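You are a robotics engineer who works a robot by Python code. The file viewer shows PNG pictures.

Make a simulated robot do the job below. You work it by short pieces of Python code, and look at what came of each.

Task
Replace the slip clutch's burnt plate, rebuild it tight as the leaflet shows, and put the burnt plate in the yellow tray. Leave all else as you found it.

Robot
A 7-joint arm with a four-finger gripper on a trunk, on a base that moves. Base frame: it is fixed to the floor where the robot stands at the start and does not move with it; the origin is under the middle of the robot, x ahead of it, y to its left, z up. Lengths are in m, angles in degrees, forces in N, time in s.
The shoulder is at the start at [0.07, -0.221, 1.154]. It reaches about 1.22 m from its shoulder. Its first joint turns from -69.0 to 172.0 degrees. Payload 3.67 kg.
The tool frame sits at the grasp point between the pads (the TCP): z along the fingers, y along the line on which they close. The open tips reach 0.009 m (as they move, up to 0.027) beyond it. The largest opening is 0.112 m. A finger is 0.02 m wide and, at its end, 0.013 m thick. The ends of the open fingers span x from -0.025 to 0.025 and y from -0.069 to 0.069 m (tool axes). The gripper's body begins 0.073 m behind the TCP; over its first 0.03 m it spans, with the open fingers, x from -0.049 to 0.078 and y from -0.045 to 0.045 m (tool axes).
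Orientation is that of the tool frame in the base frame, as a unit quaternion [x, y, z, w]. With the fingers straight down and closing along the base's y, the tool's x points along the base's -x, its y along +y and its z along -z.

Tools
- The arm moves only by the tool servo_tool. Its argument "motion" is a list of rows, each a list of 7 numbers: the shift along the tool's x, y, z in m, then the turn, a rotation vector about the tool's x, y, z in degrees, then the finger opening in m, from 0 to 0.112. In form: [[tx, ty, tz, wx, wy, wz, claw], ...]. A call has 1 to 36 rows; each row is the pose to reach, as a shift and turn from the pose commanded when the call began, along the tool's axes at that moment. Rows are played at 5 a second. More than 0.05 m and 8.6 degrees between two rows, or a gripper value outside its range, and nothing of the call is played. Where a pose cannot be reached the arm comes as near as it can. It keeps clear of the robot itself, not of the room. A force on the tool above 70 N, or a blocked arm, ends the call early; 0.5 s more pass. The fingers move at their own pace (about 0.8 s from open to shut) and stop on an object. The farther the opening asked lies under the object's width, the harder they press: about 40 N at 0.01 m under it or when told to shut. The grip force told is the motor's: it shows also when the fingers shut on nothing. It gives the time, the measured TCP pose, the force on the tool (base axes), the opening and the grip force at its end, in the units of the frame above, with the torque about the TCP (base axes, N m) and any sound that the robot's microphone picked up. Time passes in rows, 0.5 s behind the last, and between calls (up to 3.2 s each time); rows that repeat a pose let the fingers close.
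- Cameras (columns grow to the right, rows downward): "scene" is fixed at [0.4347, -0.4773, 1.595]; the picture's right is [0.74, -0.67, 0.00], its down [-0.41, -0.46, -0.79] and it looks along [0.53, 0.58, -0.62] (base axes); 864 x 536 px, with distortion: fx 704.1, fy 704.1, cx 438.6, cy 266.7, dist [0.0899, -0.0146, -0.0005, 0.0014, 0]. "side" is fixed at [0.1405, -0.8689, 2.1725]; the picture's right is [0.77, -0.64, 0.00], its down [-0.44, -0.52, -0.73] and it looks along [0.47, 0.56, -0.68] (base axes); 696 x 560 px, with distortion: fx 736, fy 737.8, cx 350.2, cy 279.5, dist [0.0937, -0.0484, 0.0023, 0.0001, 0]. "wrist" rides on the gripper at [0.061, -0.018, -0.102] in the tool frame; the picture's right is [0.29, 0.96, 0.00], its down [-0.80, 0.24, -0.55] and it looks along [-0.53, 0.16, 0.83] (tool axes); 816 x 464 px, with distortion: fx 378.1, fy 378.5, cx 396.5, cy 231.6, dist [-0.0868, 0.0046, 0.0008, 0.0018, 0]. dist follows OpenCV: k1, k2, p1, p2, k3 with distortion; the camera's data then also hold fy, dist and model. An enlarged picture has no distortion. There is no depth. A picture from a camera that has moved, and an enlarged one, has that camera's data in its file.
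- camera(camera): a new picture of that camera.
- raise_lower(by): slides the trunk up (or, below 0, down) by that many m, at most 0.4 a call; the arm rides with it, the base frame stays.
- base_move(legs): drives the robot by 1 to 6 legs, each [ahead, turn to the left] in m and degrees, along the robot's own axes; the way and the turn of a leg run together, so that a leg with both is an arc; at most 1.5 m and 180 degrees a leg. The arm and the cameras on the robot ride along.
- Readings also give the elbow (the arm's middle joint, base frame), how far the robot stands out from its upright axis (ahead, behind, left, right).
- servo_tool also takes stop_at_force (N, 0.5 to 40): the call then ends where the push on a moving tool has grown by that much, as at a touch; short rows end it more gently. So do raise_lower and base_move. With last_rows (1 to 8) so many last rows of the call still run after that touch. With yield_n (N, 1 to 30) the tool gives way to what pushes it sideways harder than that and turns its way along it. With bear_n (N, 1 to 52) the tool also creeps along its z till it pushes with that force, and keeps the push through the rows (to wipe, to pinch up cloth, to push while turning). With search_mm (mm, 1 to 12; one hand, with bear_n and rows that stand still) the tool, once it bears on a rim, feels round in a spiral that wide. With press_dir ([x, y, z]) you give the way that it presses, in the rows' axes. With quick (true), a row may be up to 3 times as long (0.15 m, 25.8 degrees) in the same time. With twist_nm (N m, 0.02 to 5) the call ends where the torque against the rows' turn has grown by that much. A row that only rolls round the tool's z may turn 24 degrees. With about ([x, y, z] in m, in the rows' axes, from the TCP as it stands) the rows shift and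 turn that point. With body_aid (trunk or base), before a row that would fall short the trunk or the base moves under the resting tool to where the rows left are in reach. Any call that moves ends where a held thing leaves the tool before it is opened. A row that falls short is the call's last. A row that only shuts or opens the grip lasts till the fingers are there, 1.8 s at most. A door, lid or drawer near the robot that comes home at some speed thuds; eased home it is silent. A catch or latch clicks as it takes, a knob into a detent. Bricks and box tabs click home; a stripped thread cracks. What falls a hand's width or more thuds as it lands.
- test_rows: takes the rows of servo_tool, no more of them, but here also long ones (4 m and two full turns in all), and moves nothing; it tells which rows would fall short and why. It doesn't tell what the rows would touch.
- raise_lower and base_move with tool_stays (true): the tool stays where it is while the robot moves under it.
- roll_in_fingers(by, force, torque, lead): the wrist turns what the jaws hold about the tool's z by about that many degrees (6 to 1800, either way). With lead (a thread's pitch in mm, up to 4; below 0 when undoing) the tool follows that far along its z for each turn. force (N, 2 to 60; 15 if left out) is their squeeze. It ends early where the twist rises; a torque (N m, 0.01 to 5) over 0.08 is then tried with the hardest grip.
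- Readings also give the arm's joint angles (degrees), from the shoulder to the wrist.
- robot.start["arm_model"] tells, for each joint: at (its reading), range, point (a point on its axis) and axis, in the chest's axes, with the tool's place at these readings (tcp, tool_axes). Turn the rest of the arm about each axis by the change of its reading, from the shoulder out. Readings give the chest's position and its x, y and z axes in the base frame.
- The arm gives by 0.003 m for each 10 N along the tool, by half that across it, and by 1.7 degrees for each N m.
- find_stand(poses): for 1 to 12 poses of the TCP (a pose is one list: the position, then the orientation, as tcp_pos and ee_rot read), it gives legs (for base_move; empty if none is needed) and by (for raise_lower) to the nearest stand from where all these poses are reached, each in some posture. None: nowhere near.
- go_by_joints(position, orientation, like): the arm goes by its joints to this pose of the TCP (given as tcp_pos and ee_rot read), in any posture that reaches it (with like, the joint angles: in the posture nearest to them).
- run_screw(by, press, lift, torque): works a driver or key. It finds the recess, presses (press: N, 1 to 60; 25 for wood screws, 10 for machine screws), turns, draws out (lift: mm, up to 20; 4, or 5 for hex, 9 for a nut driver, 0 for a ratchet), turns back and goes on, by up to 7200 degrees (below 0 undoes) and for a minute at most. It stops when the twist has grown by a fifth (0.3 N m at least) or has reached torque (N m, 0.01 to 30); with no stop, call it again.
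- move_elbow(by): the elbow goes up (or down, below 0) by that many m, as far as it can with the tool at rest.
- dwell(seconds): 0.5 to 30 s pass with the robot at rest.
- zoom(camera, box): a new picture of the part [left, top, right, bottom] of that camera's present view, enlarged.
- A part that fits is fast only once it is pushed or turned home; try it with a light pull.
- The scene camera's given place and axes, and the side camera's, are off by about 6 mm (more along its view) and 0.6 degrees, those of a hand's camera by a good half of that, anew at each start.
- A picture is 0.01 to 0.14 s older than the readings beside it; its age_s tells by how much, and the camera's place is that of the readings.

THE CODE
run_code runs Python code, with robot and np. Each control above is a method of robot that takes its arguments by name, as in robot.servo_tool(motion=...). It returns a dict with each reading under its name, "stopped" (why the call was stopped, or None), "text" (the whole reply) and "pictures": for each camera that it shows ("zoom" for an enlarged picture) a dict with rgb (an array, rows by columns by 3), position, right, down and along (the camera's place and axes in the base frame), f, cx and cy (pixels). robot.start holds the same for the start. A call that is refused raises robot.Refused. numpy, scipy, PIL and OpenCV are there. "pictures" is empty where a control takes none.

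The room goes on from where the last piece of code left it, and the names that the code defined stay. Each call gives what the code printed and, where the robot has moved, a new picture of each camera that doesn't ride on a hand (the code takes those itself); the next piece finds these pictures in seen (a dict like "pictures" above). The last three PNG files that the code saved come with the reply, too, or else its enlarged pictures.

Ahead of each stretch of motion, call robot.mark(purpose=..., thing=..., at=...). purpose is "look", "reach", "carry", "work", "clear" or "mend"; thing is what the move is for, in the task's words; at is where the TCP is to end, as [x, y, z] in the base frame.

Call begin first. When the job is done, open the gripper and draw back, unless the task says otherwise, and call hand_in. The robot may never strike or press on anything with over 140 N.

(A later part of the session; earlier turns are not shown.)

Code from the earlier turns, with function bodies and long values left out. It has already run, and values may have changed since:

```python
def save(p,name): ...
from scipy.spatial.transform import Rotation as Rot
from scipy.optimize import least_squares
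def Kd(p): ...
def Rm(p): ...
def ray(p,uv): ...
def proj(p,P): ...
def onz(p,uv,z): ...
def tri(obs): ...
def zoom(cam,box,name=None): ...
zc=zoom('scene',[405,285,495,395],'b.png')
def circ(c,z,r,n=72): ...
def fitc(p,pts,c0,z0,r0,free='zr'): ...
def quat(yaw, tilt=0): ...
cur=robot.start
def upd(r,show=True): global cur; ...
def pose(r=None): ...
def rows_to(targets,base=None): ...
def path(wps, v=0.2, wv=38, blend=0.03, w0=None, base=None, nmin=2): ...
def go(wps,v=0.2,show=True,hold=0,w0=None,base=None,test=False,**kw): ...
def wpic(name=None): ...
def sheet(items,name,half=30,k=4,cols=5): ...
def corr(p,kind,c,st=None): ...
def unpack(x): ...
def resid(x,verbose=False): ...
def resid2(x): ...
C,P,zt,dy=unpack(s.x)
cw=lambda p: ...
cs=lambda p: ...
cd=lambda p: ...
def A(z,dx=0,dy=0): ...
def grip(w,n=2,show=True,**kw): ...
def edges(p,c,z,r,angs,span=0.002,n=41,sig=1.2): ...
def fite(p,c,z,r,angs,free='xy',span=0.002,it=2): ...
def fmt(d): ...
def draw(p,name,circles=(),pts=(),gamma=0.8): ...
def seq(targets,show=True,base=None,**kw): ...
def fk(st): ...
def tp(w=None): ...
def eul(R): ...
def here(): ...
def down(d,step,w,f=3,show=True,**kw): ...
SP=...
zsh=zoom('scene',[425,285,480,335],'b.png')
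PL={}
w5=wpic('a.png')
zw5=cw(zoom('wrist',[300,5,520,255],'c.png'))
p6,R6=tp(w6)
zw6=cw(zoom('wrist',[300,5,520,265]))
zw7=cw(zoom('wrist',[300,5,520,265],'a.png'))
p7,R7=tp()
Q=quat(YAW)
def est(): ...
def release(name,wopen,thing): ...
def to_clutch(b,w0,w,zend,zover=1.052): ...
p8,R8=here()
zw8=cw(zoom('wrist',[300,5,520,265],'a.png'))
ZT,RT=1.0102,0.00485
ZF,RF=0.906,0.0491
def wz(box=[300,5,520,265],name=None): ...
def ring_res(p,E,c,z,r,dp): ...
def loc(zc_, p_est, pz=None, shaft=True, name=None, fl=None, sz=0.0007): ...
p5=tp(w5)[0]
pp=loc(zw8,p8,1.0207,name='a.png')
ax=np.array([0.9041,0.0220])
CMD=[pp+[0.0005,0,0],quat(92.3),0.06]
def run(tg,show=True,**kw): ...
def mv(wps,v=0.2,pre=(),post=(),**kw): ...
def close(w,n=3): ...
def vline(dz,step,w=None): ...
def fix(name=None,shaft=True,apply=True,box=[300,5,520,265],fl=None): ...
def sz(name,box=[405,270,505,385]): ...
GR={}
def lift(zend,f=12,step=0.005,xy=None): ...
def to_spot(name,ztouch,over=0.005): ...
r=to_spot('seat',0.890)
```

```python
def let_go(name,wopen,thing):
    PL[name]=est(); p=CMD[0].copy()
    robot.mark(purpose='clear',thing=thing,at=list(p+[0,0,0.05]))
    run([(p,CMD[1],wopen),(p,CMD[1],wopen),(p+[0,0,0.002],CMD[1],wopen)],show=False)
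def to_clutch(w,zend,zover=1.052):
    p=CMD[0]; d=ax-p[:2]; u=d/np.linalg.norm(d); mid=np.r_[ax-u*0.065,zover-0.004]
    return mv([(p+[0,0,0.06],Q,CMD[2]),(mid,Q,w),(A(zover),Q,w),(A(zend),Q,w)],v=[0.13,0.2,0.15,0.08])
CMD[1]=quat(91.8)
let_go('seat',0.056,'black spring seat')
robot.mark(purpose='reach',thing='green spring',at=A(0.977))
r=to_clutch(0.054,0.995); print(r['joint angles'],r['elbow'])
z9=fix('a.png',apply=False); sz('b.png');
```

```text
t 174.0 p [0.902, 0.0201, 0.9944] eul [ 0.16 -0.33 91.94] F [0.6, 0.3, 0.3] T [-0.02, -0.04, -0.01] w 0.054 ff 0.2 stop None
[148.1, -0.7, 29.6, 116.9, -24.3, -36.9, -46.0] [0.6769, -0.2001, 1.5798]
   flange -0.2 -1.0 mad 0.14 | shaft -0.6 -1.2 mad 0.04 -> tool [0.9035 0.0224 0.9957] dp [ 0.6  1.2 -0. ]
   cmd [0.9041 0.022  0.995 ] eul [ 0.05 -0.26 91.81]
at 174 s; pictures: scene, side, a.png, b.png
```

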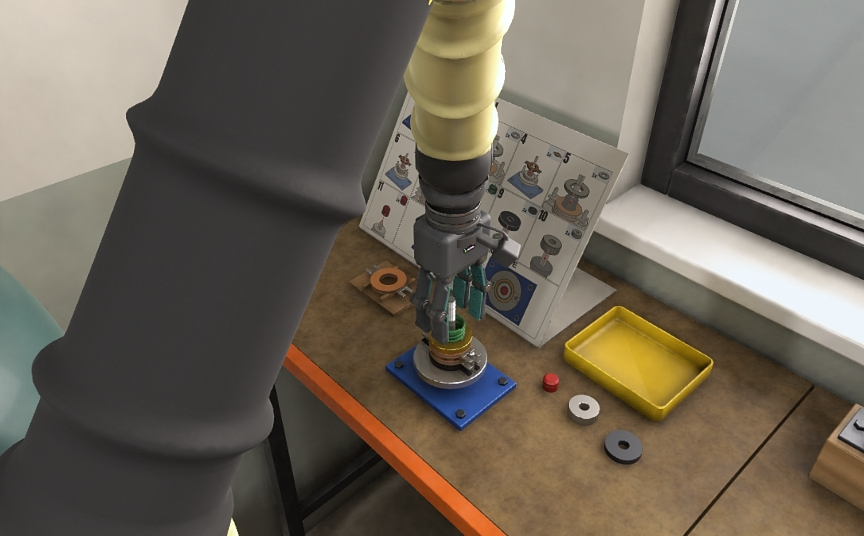

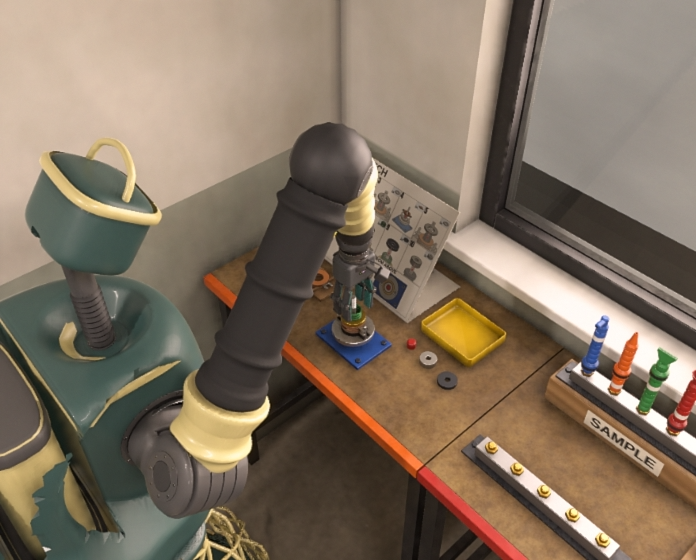

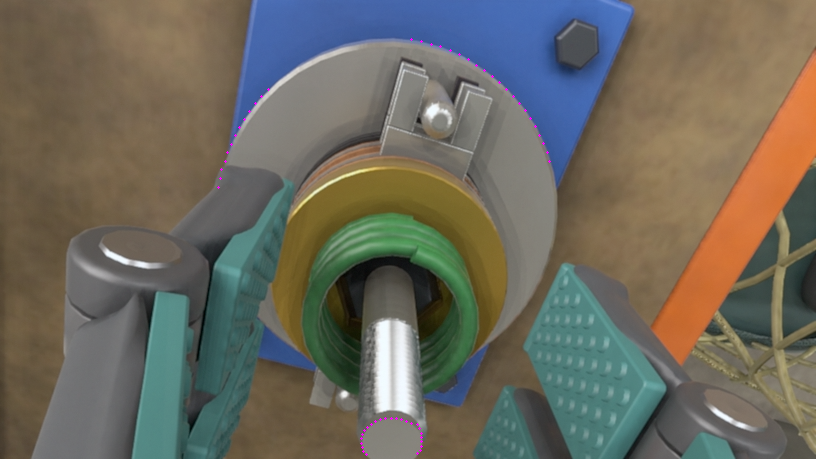

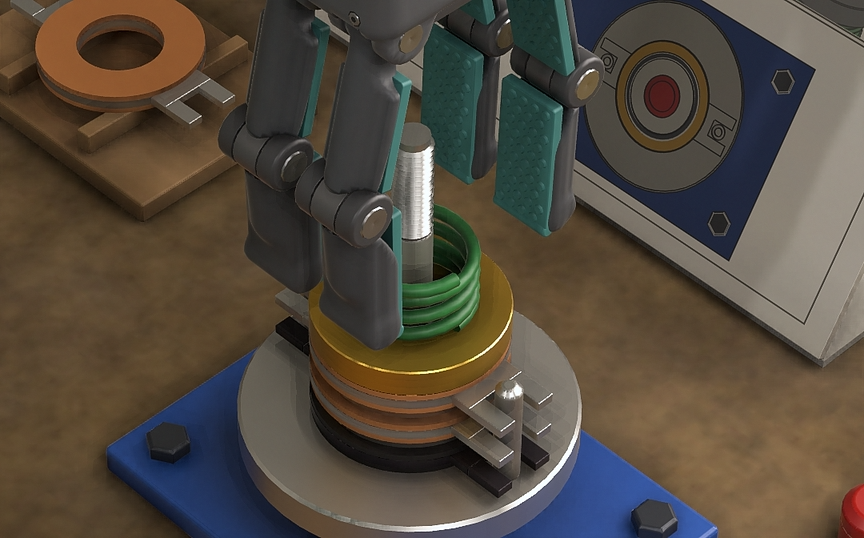

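```python
mv([(A(0.977),Q,0.05)],v=0.06,post=[(A(0.977),Q,0.032)]*3)
GR['spring']=fix('a.png',apply=False,box=[290,5,530,330]); sz('b.png')
assert 0.034<cur['grip_width']<0.042
SP['spring']=(0.985,-0.275)
robot.mark(purpose='carry',thing='green spring',at=[*SP['spring'],0.892])
r=lift(1.048)
assert r['stopped'] is None and r['grip_width']>0.034
r=to_spot('spring',0.892,over=0.006); wpic('c.png');
```

```text
t 175.8 p [0.9032, 0.023, 0.9773] eul [ 0.16 -0.33 91.94] F [0.4, 0.7, -0.1] T [0.01, -0.04, -0.02] w 0.0363 ff 13.0 stop None
   mean force: [-0.04, -0.23, -0.08]
   flange +0.0 -0.5 mad 0.16 | shaft -0.4 -0.4 mad 0.04 -> tool [0.9041 0.0235 0.9771] dp [ 0.3  0.6 -0.2]
   cmd [0.9041 0.022  0.977 ] eul [ 0.13 -0.3  91.82]
t 179.3 p [0.9028, 0.0218, 1.0482] eul [ 0.16 -0.33 91.94] F [0.4, -0.2, -1.1] T [0.0, 0.04, -0.01] w 0.0363 ff 12.7 stop None
t 182.4 p [0.983, -0.275, 0.8973] eul [-0.24 -0.08 91.94] F [1.0, 0.3, -0.4] T [0.03, 0.01, 0.02] w 0.0363 ff 13.1 stop None
t 184.7 p [0.9839, -0.276, 0.8906] eul [-0.16 -0.16 91.95] F [0.1, 0.8, 1.9] T [0.05, 0.03, 0.0] w 0.0363 ff 12.8 stop stopped in row 9: the force on the tool changed by as much as was asked; the commanded pose now lies on the row's line, as far along as the tool got
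  tool [ 0.984  -0.2762  0.891 ] [-0.12  0.05 91.9 ]
at 185 s; pictures: scene, side, a.png, b.png, c.png
```

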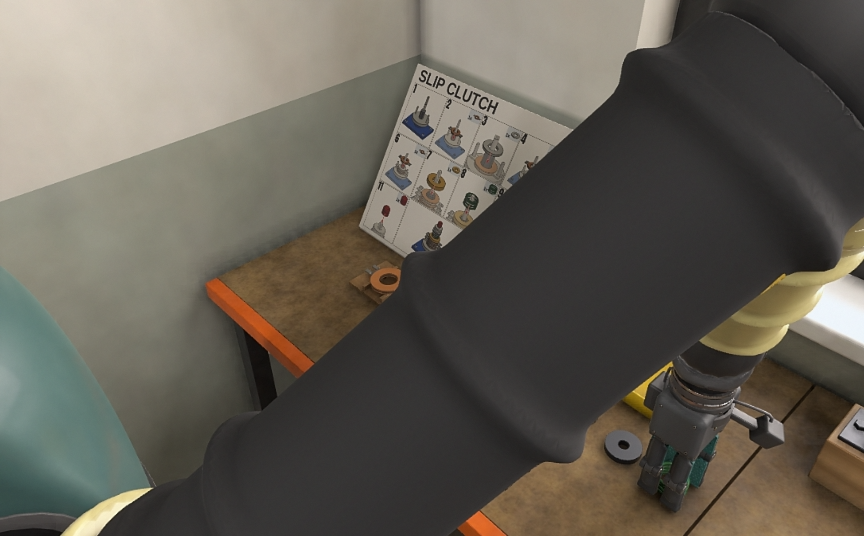

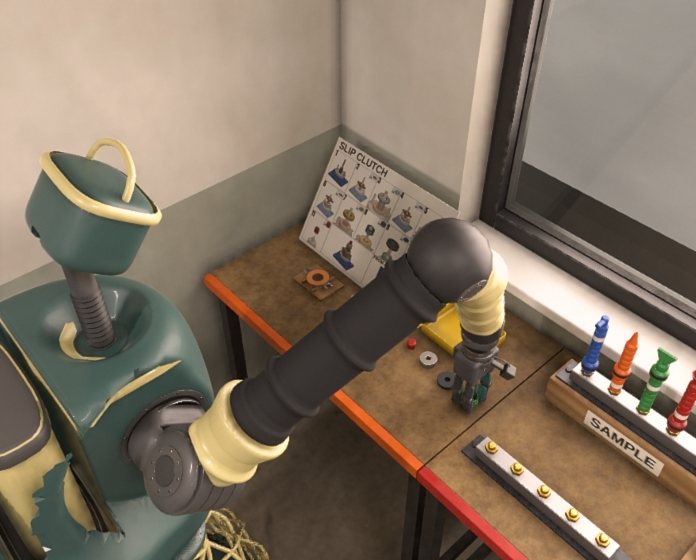

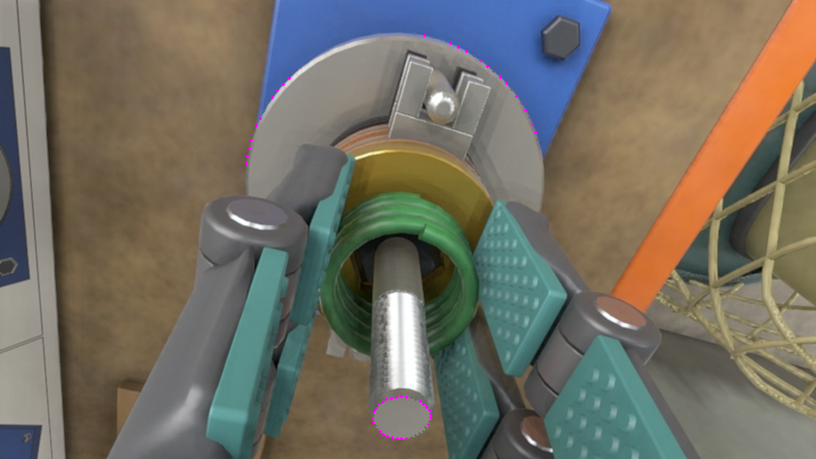

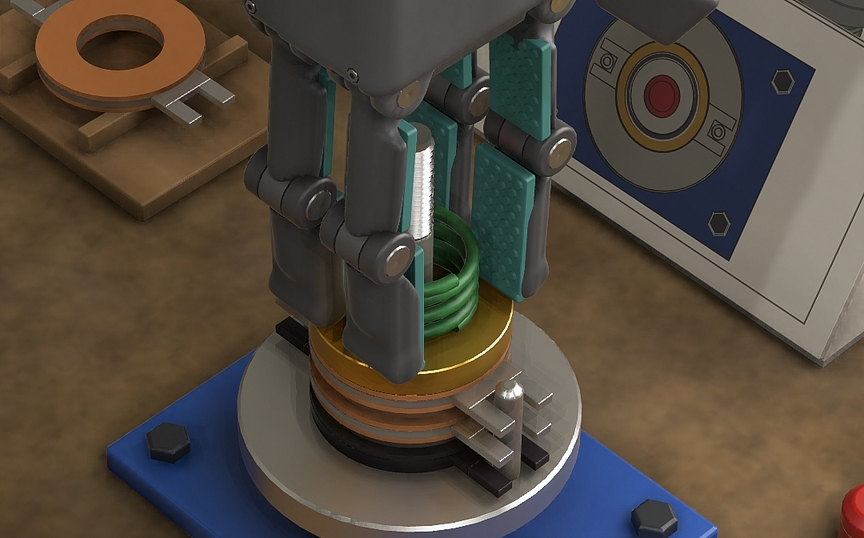

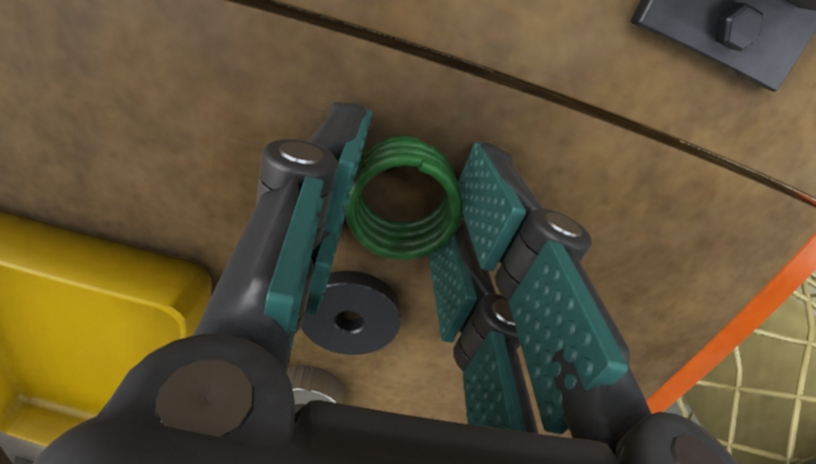

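```python
let_go('spring',0.05,'green spring')
robot.mark(purpose='reach',thing='brass pressure plate',at=A(0.9645))
r=to_clutch(0.07,0.985)
z10=fix('a.png',apply=False,box=[290,5,530,330]); s10=sz('b.png')
g=fite(cs(zsh),ax,ZT,RT,np.arange(0,360,6),'xyr',span=0.0015,it=3); print(fmt(g))
g2=fite(cs(zc),ax,ZF,RF,np.r_[np.arange(-200,-100,4),np.arange(-60,-20,4)],'xyr',span=0.0015,it=3); print(fmt(g2))
```

```text
t 189.8 p [0.9031, 0.0214, 0.985] eul [-0.08 -0.24 91.78] F [-0.6, 0.2, 0.9] T [-0.03, 0.01, 0.0] w 0.0699 ff 0.1 stop None
   flange -1.0 -0.5 mad 0.14 | shaft -1.4 -0.7 mad 0.04 -> tool [0.9035 0.0222 0.9859] dp [ 1.4  0.7 -0.1]
   cmd [0.9041 0.022  0.985 ] eul [-0.18 -0.21 91.72]
x=0.9024 y=0.0211 z=1.0102 r=0.0049 mad=0.04mm n=60
x=0.9035 y=0.0220 z=0.9060 r=0.0499 mad=0.04mm n=35
at 190 s; pictures: scene, side, a.png, b.png
```

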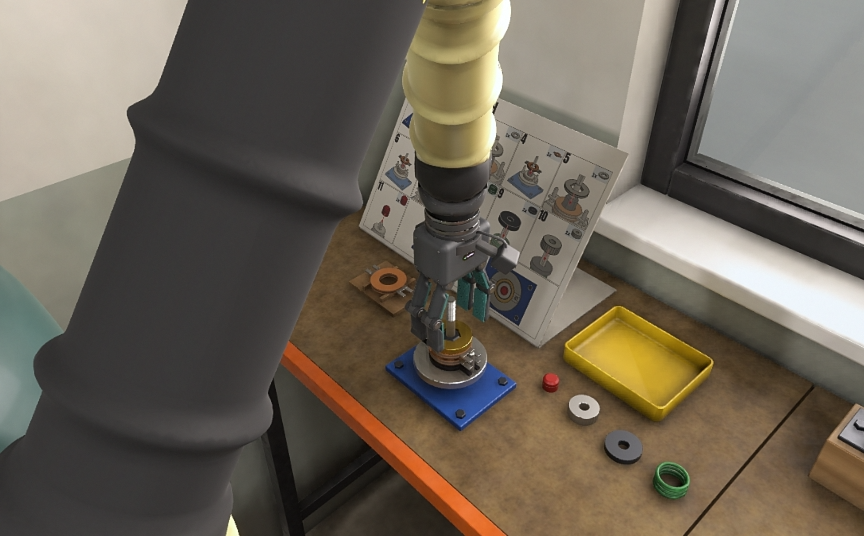

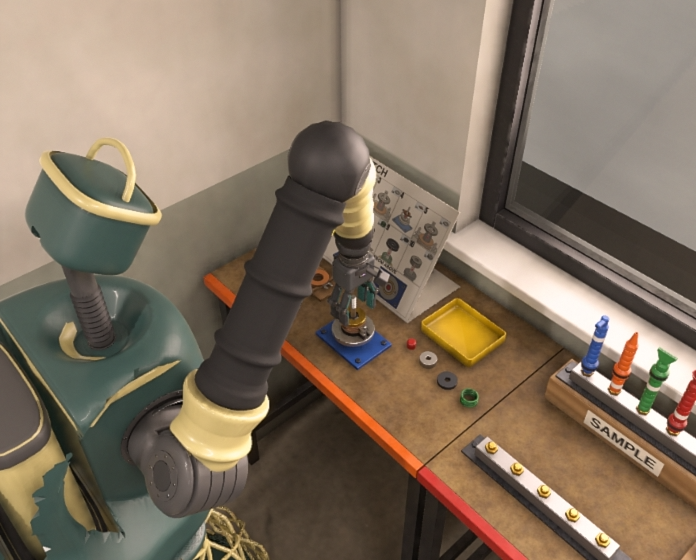

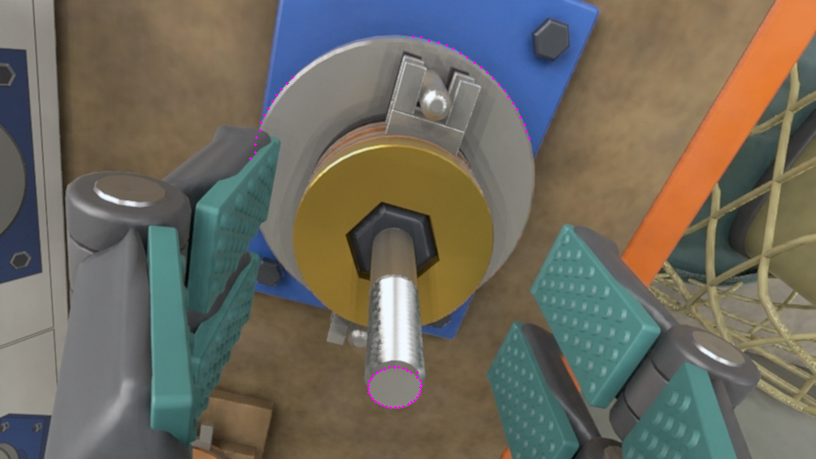

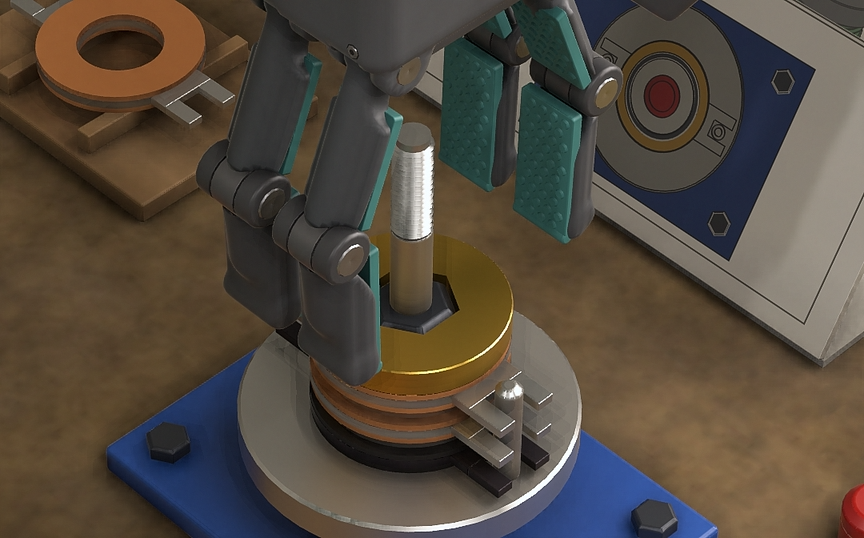

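```python
def cs(p):
    q=corr(p,'s',C['s']); q['position']=q['position']+[0.0006,0,0]; return q
def online(p,uv,xy):
    o,v=ray(p,uv); t=((np.array(xy)-o[:2])@v[:2])/(v[:2]@v[:2]); X=o+t*v; return X[2],np.linalg.norm(X[:2]-xy)
s10=sz(None); q,R=z10['tool']
for fx,uv in [(0.025,(564,242)),(0.005,(514,209)),(-0.005,(490,192)),(-0.025,(441,160))]:
    X=q+R.apply([fx,-0.0353,0.022]); z,e=online(s10,uv,X[:2]); print(fx,round(z,4),round(q[2]-z,4),round(e,4))
zcc=cs(zc)
for nm,z0,r0 in [('brass top',0.9467,0.0286),('brass bot',0.9377,0.0286),('f3 bot',0.9306,0.0286),('f2 top',0.9255,0.0286),('f2 bot',0.9183,0.0286),('burnt bot',0.9067,0.0286)]:
    print(nm,fmt(fite(zcc,ax,z0,r0,np.arange(-175,-115,2),'z',span=0.0006,it=1)))
print(fmt(fite(s10,ax,0.9467,0.0286,np.r_[np.arange(-150,60,4)],'xyr',span=0.001)))
print(fmt(fite(z10,ax,0.9467,0.0286,np.r_[np.arange(-200,30,4)],'xyr',span=0.001)))
# hex corners of the brass plate's hole
for uv in [(346,236),(381,201),(430,215),(440,260),(359,278)]:
    X=onz(z10,uv,0.9467)[:2]-ax; print(np.round(np.hypot(*X),4),np.round(np.degrees(np.arctan2(X[1],X[0])),1))
sheet([(s10,(564,242)),(s10,(514,209)),(s10,(490,192)),(s10,(441,160))],'a.png',half=25,k=5,cols=4)
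zoom('wrist',[345,120,465,230],'b.png');
```

```text
0.025 0.9636 0.0223 0.0007
0.005 0.9629 0.023 0.0011
-0.005 0.9629 0.023 0.0014
-0.025 0.9624 0.0235 0.0015
brass top x=0.9041 y=0.0220 z=0.9462 r=0.0286 mad=0.09mm n=30
brass bot x=0.9041 y=0.0220 z=0.9377 r=0.0286 mad=0.08mm n=30
f3 bot x=0.9041 y=0.0220 z=0.9308 r=0.0286 mad=0.07mm n=30
f2 top x=0.9041 y=0.0220 z=0.9259 r=0.0286 mad=0.09mm n=30
f2 bot x=0.9041 y=0.0220 z=0.9188 r=0.0286 mad=0.05mm n=30
burnt bot x=0.9041 y=0.0220 z=0.9069 r=0.0286 mad=0.06mm n=30
x=0.9037 y=0.0226 z=0.9467 r=0.0292 mad=0.21mm n=53
x=0.9037 y=0.0236 z=0.9467 r=0.0288 mad=0.08mm n=58
0.0137 9.7
0.0129 -56.0
0.0132 -121.9
0.0147 176.6
0.0155 66.7
at 190 s; pictures: a.png, b.png
```

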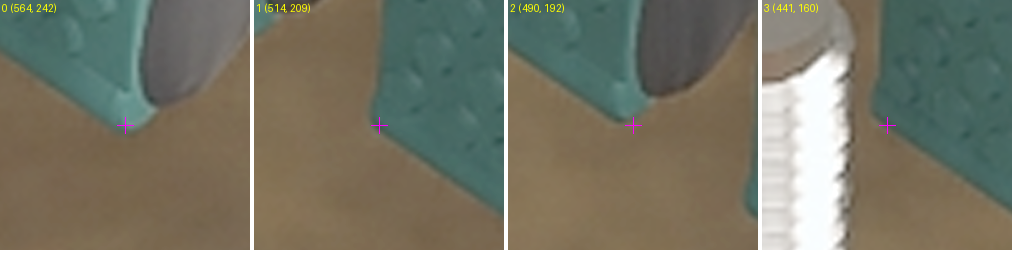

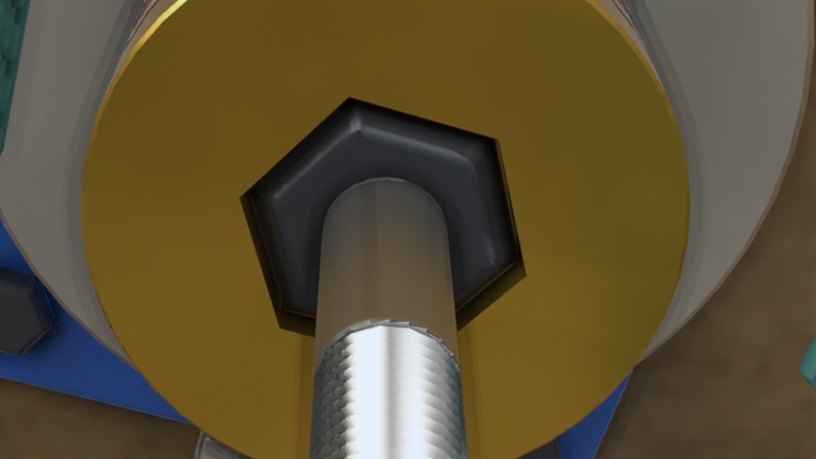

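```python
ZT,RF=1.009,0.0497
z10=fix(None,apply=False,box=[290,5,530,330])
CMD[0]=(CMD[0]+z10['tool'][0])/2
mv([(A(0.9652),Q,0.068)],v=0.06,post=[(A(0.9652),Q,0.049)]*3)
GR['brass']=fix('a.png',apply=False,box=[280,5,540,360]); s11=sz('b.png')
```

```text
flange -1.3 +0.3 mad 0.08 | shaft -1.7 +0.3 mad 0.12 -> tool [0.9038 0.0215 0.9856] dp [ 1.6 -0.  -0.3]
   cmd [0.9041 0.022  0.985 ] eul [-0.18 -0.21 91.72]
t 191.7 p [0.9038, 0.0236, 0.9676] eul [-0.01 -0.32 91.78] F [-0.5, 0.2, 0.9] T [0.0, -0.01, 0.0] w 0.0569 ff 24.2 stop None
   mean force: [-0.34, 0.42, 0.87]
   flange -0.2 +0.7 mad 0.12 | shaft -0.9 +1.2 mad 0.11 -> tool [0.905  0.024  0.9669] dp [ 0.6 -0.5 -0.7]
   cmd [0.9041 0.022  0.9652] eul [-0.13 -0.13 91.78]
at 192 s; pictures: scene, side, a.png, b.png
```

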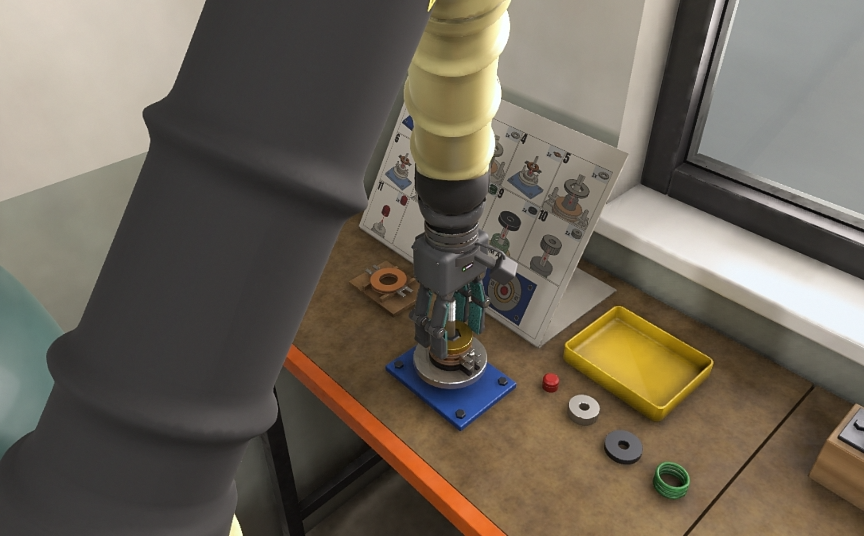

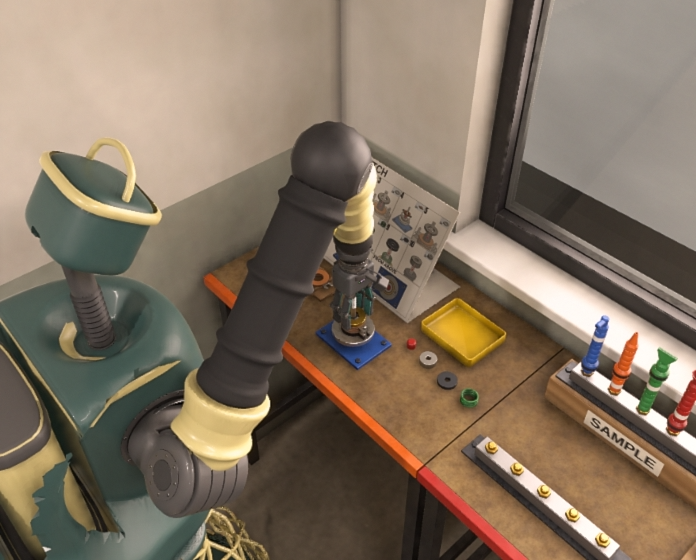

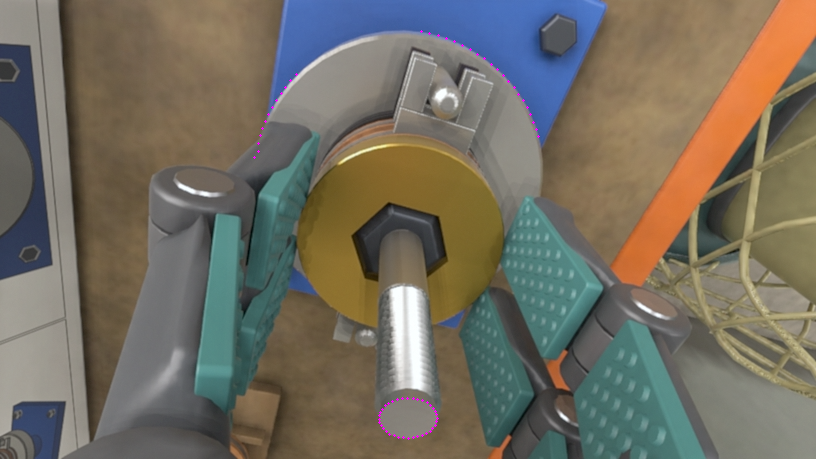

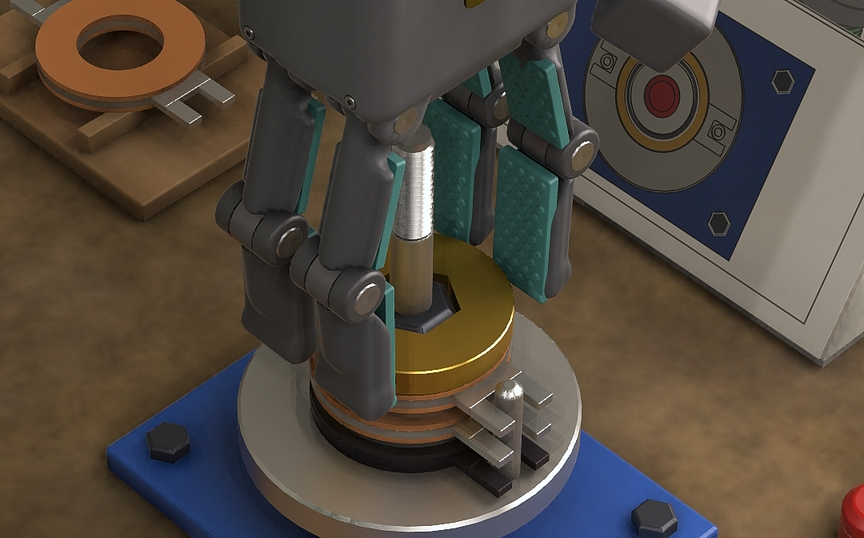

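```python
SP['brass']=(0.905,-0.265)
robot.mark(purpose='carry',thing='brass pressure plate',at=[*SP['brass'],0.890])
r=lift(1.043,xy=CMD[0][:2].copy())
zz=fix('a.png',apply=False,shaft=False)
assert r['stopped'] is None and r['grip_width']>0.054
r=to_spot('brass',0.8885,over=0.005); wpic('c.png');
```

```text
t 195.6 p [0.9047, 0.0228, 1.0439] eul [-0.01 -0.32 91.78] F [-0.3, 0.1, -0.4] T [0.03, 0.02, 0.0] w 0.0569 ff 24.0 stop None
   flange -1.1 +0.1 mad 0.08 -> tool [0.9055 0.0233 1.044 ] dp [ 1.  -0.1 -1. ]
   cmd [0.9041 0.022  1.043 ] eul [-0.08 -0.19 91.72]
t 198.8 p [0.9066, -0.2644, 0.8937] eul [-0.01 -0.32 91.78] F [0.0, -0.3, -1.9] T [0.05, 0.0, 0.02] w 0.0569 ff 23.5 stop None
t 200.5 p [0.9059, -0.2618, 0.89] eul [-0.01 -0.32 91.78] F [-0.9, 0.3, -2.3] T [0.0, 0.06, 0.0] w 0.0569 ff 24.7 stop stopped in row 6: the force on the tool changed by as much as was asked; the commanded pose now lies on the row's line, as far along as the tool got
  tool [ 0.905  -0.2625  0.8912] [-0.03 -0.18 91.73]
at 201 s; pictures: scene, side, a.png, c.png
```

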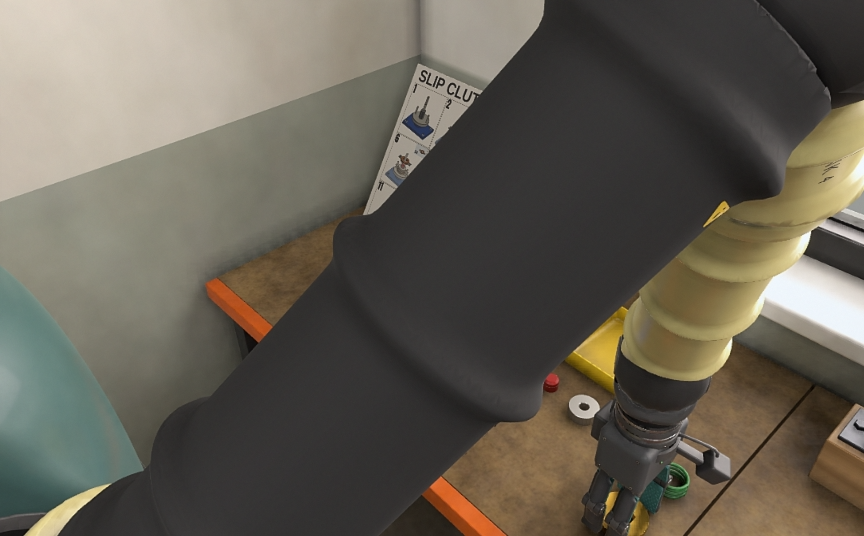

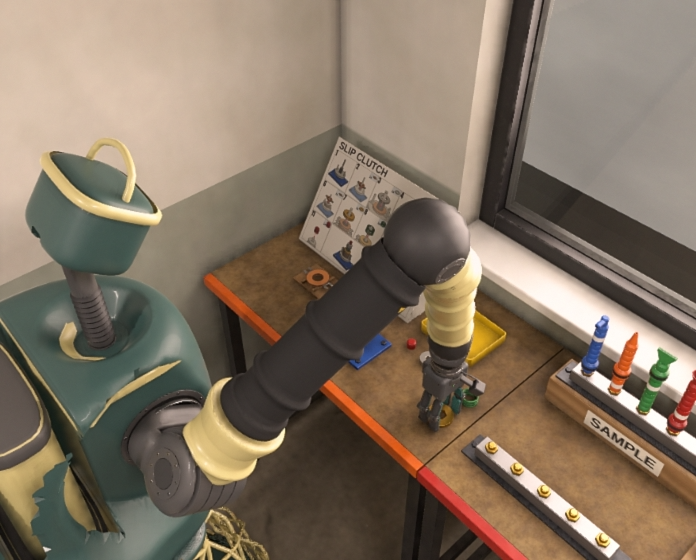

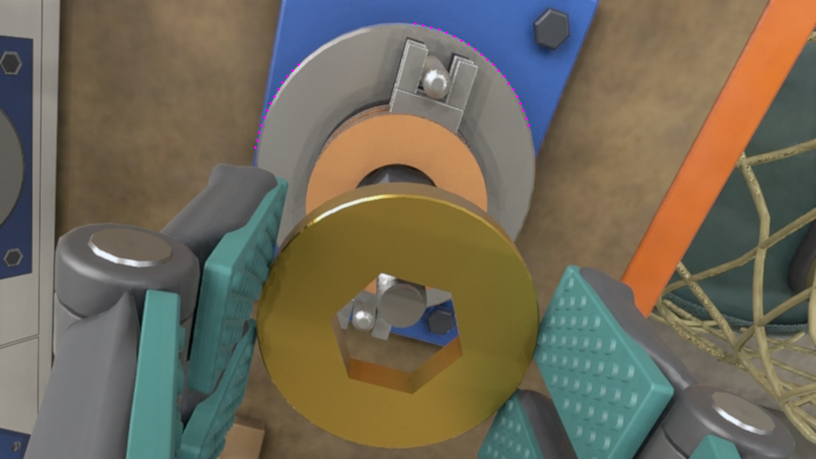

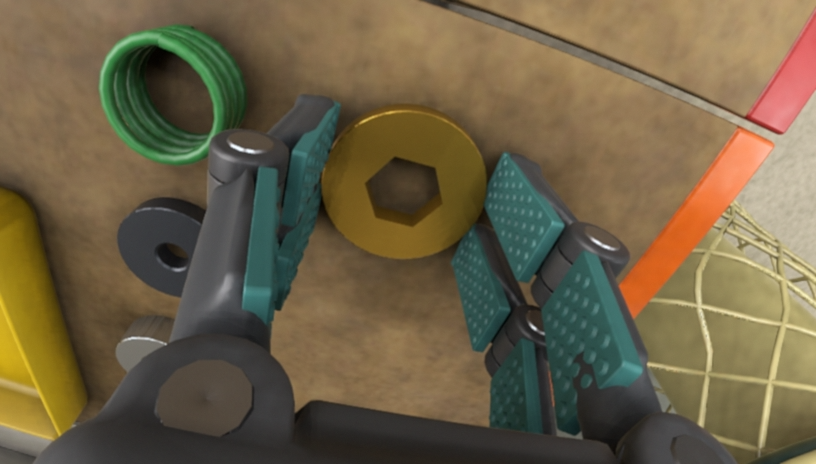

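```python
let_go('brass',0.068,'brass pressure plate')
robot.mark(purpose='reach',thing='top friction plate',at=A(0.9565))
r=to_clutch(0.069,0.962)
BX=[280,5,540,390]
z12=fix('a.png',apply=False,box=BX); s12=sz('b.png')
print(fmt(fite(z12,ax,0.9377,0.0286,np.r_[np.arange(-200,-120,4),np.arange(-60,30,4)],'xyr',span=0.001)))
```

```text
t 205.7 p [0.9061, 0.0202, 0.9622] eul [-0.01 -0.32 91.78] F [-0.5, 0.0, -0.1] T [0.0, 0.01, 0.0] w 0.0678 ff 0.1 stop None
   flange -1.0 -0.2 mad 0.13 | shaft -0.9 -1.5 mad 0.03 -> tool [0.9058 0.0207 0.963 ] dp [1.3 0.6 0.7]
   cmd [0.9041 0.022  0.962 ] eul [-0.02 -0.23 91.81]
x=0.9043 y=0.0224 z=0.9377 r=0.0288 mad=0.11mm n=43
at 206 s; pictures: scene, side, a.png, b.png
```

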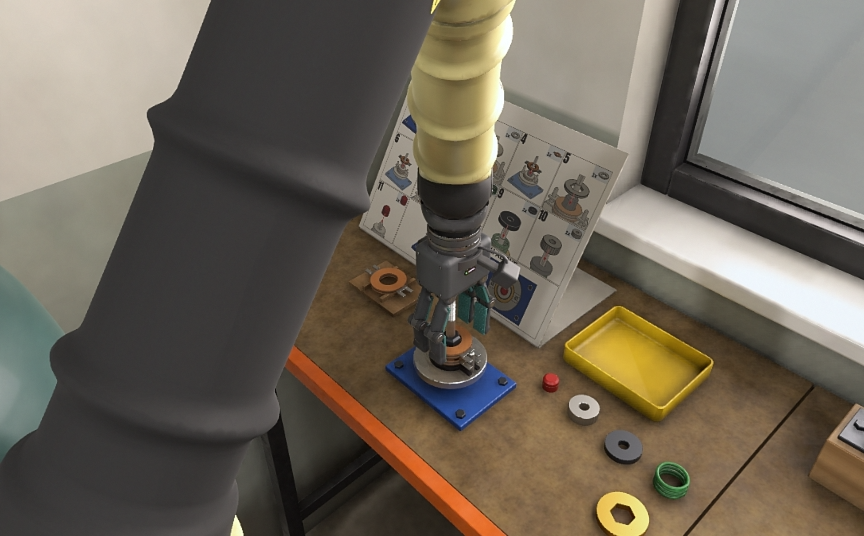

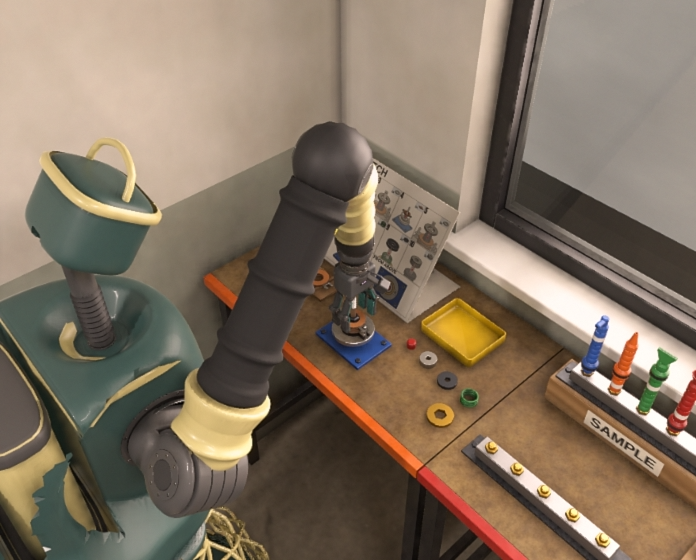

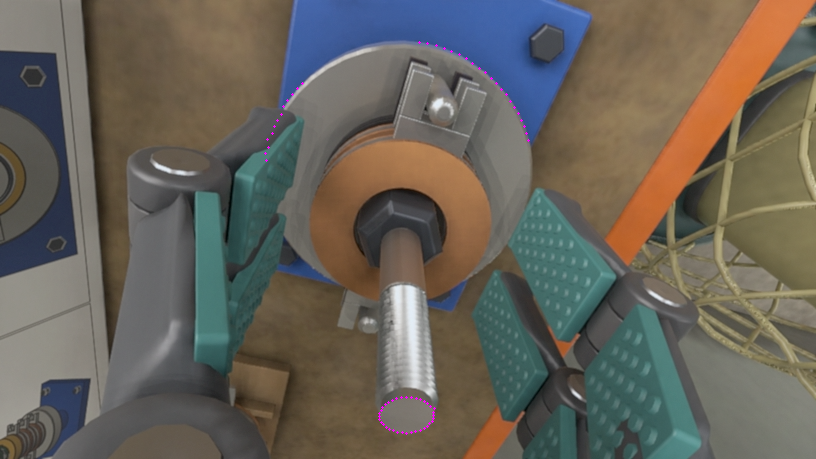

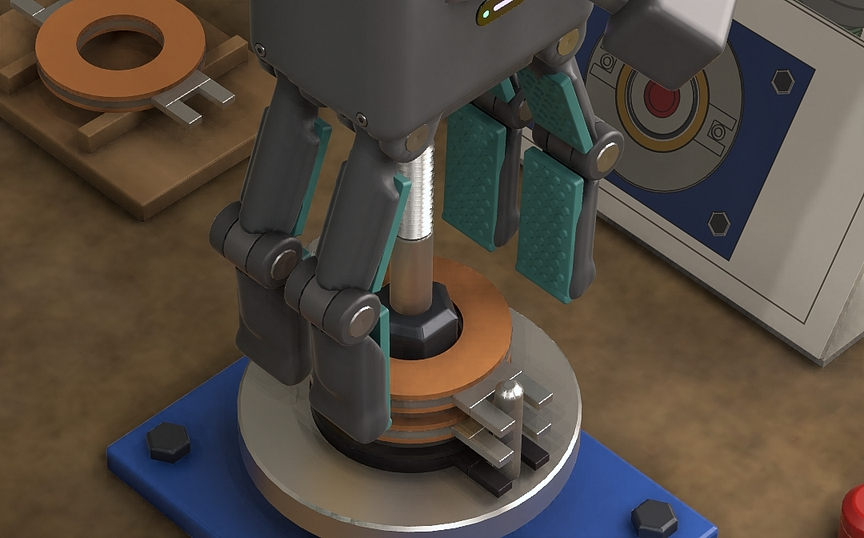

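```python
CMD[0]=CMD[0]+0.85*(z12['tool'][0]-CMD[0])
mv([(A(0.9562),Q,0.066)],v=0.04,post=[(A(0.9562),Q,0.049)]*3)
GR['f3']=fix('a.png',apply=False,box=BX); s13=sz('b.png')
```

```text
t 207.5 p [0.9032, 0.0221, 0.9555] eul [ 0.08 -0.24 91.78] F [0.0, -0.6, 0.4] T [0.06, 0.01, 0.0] w 0.0559 ff 24.8 stop None
   mean force: [0.09, 0.33, 0.3]
   flange -0.0 +0.7 mad 0.08 | shaft -0.6 +0.9 mad 0.08 -> tool [0.9043 0.0218 0.9557] dp [ 0.4 -0.5 -0.3]
   cmd [0.9041 0.022  0.9562] eul [-0.03 -0.25 91.73]
at 208 s; pictures: scene, side, a.png, b.png
```

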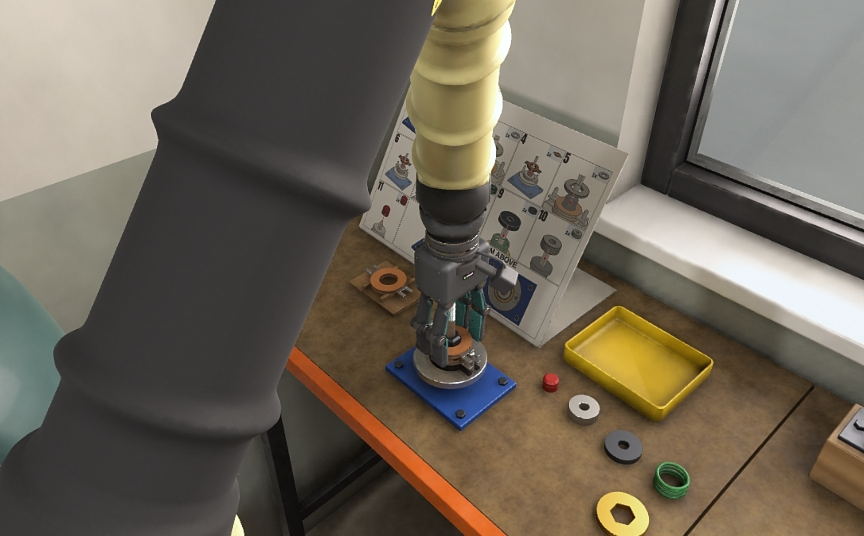

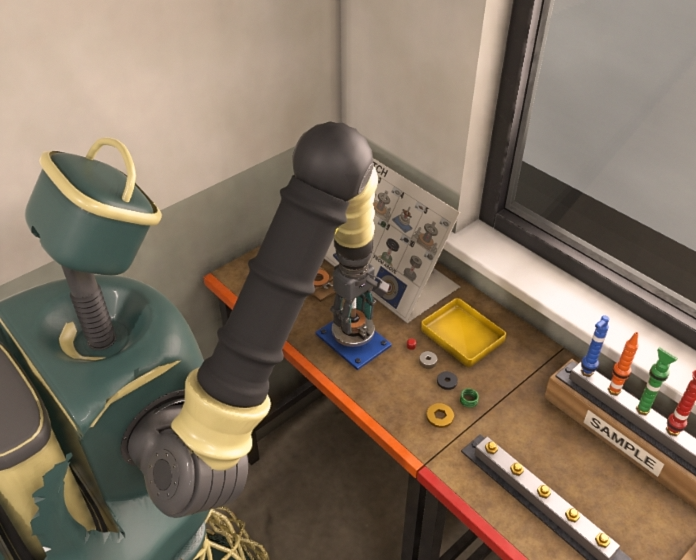

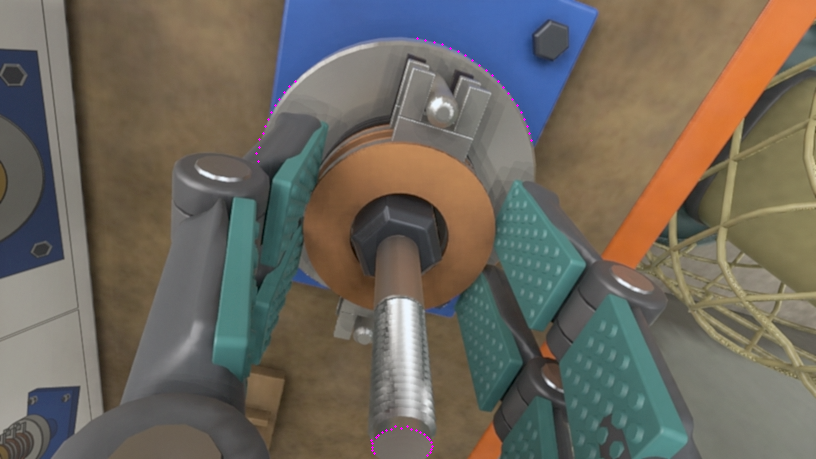

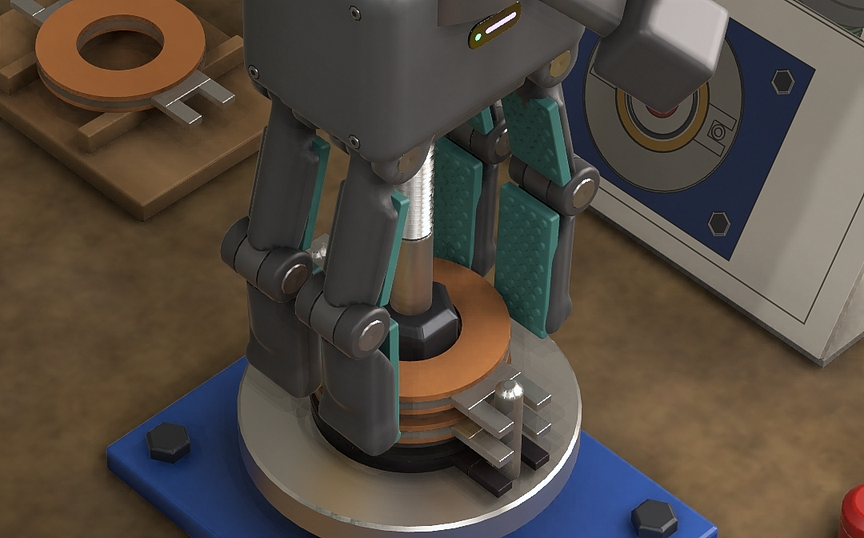

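```python
wq=cw(wpic()); q,R=tp()
for nm,uv in [('knuckle cap',(205,397)),('knuckle low',(210,336)),('palm edge',(400,412)),('palm edge',(550,433)),('cap R',(700,455))]:
    o,v=ray(wq,uv); o=R.inv().apply(o-q); v=R.inv().apply(v)
    print(nm,[np.round(o+v*(x-o[0])/v[0],4) for x in (0.025,0.028,0.031)])
SP['f3']=(0.826,-0.232)
robot.mark(purpose='carry',thing='top friction plate',at=[*SP['f3'],0.886])
r=lift(1.04,xy=CMD[0][:2].copy())
HL={}; HL['f3']=fix('a.png',apply=False,shaft=False)
assert r['stopped'] is None and r['grip_width']>0.054
r=to_spot('f3',0.886,over=0.005); wpic('c.png');
```

```text
knuckle cap [array([ 0.025 , -0.0276, -0.0777]), array([ 0.028 , -0.0269, -0.0794]), array([ 0.031 , -0.0262, -0.0811])]
knuckle low [array([ 0.025 , -0.0297, -0.071 ]), array([ 0.028 , -0.0288, -0.0732]), array([ 0.031 , -0.0279, -0.0755])]
palm edge [array([ 0.025 , -0.0088, -0.0756]), array([ 0.028 , -0.0097, -0.0774]), array([ 0.031 , -0.0106, -0.0793])]
palm edge [array([ 0.025 ,  0.009 , -0.0754]), array([ 0.028 ,  0.0065, -0.0773]), array([ 0.031 ,  0.0041, -0.0792])]
cap R [array([ 0.025 ,  0.0314, -0.0763]), array([ 0.028 ,  0.027 , -0.0781]), array([ 0.031 ,  0.0226, -0.0799])]
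t 211.6 p [0.9024, 0.0218, 1.0403] eul [-0.   -0.16 91.78] F [0.6, 0.0, -1.6] T [-0.01, 0.01, 0.0] w 0.0559 ff 23.8 stop None
   flange +0.7 +0.5 mad 0.08 -> tool [0.9031 0.0208 1.0401] dp [-0.7 -0.4  0.1]
   cmd [0.9041 0.022  1.04  ] eul [-0.04 -0.13 91.77]
t 214.4 p [0.8217, -0.233, 0.8874] eul [-0.   -0.16 91.78] F [0.1, -0.3, -0.4] T [0.03, 0.0, 0.01] w 0.0559 ff 24.3 stop None
t 215.5 p [0.8233, -0.233, 0.8863] eul [-0.   -0.16 91.78] F [0.0, -0.1, -0.5] T [0.01, -0.02, -0.02] w 0.0559 ff 24.2 stop stopped in row 3: the force on the tool changed by as much as was asked; the commanded pose now lies on the row's line, as far along as the tool got
  tool [ 0.8238 -0.2317  0.888 ] [ 0.02 -0.22 91.8 ]
at 216 s; pictures: scene, side, a.png, c.png
```

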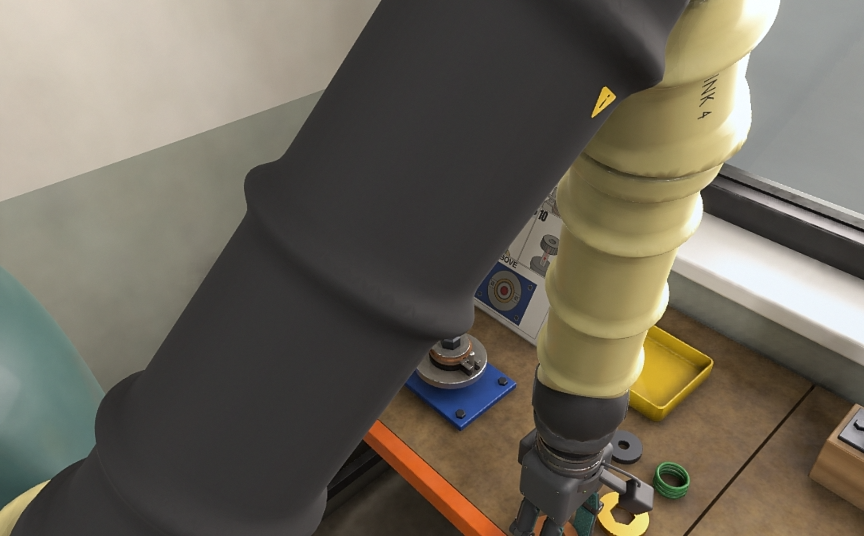

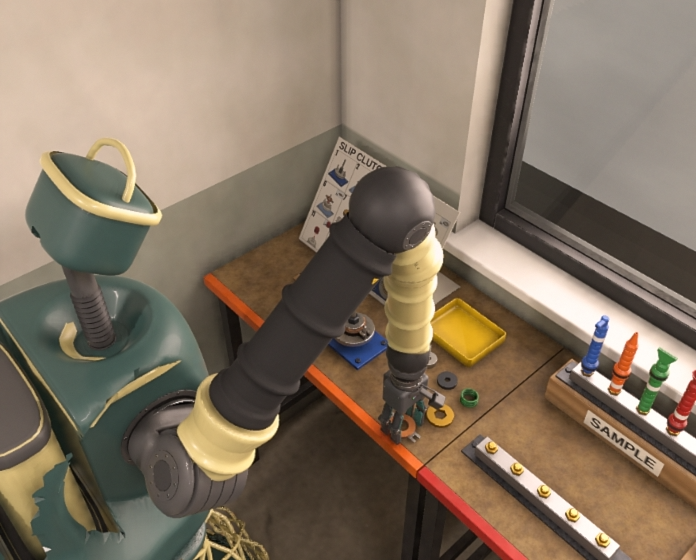

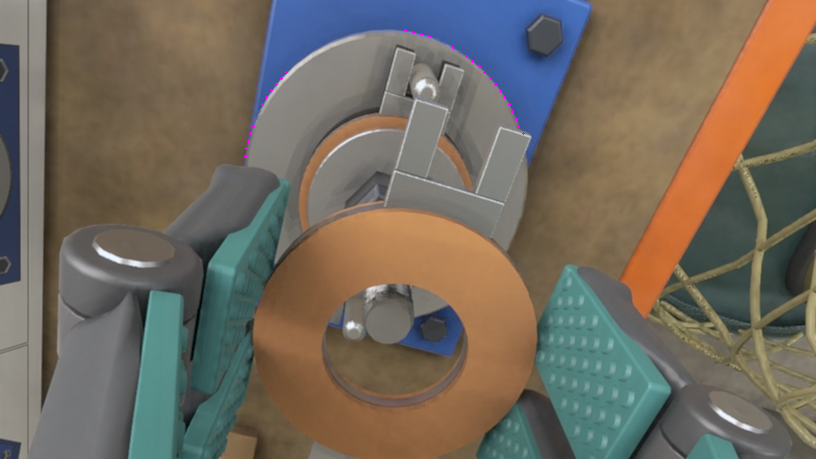

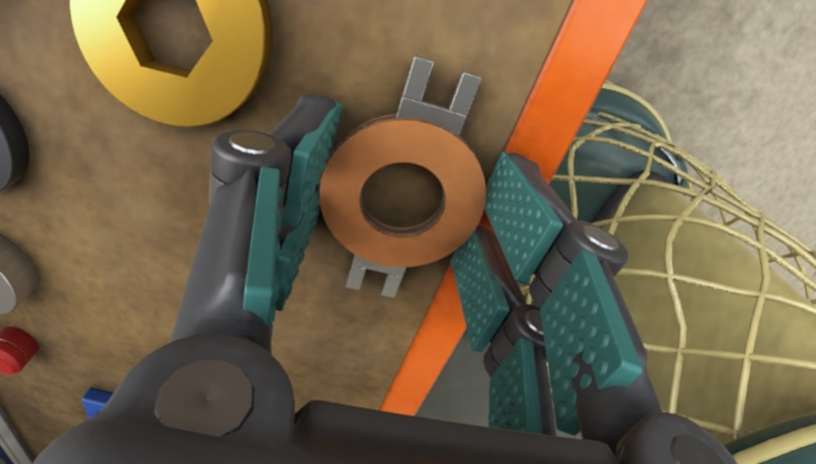

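```python
CMD[1]=Rot.from_euler('xyz',[0,-0.15,91.8],degrees=True)*Rot.from_quat([0,1,0,0])
let_go('f3',0.068,'top friction plate')
robot.mark(purpose='reach',thing='upper steel plate',at=A(0.953))
r=to_clutch(0.064,0.961)
BX=[280,5,540,410]
z14=fix('a.png',apply=False,box=BX); s14=sz('b.png')
print(fmt(fite(z14,ax,0.9308,0.0258,np.r_[np.arange(-200,30,4)],'xyr',span=0.0012)))
print(fmt(fite(s14,ax,0.9308,0.0258,np.r_[np.arange(-140,30,4)],'xyr',span=0.0012)))
```

```text
t 220.6 p [0.9043, 0.0228, 0.9613] eul [ 0.32 -0.01 91.78] F [0.2, -0.4, -0.1] T [0.02, 0.01, -0.01] w 0.0637 ff 0.0 stop None
   flange -1.2 -0.4 mad 0.08 | shaft -1.6 -0.0 mad 0.12 -> tool [0.9047 0.0227 0.9626] dp [ 1.4  0.6 -0.5]
   cmd [0.9041 0.022  0.961 ] eul [ 0.19  0.   91.62]
x=0.9039 y=0.0221 z=0.9308 r=0.0258 mad=0.13mm n=58
x=0.9043 y=0.0217 z=0.9308 r=0.0255 mad=0.24mm n=43
at 221 s; pictures: scene, side, a.png, b.png
```

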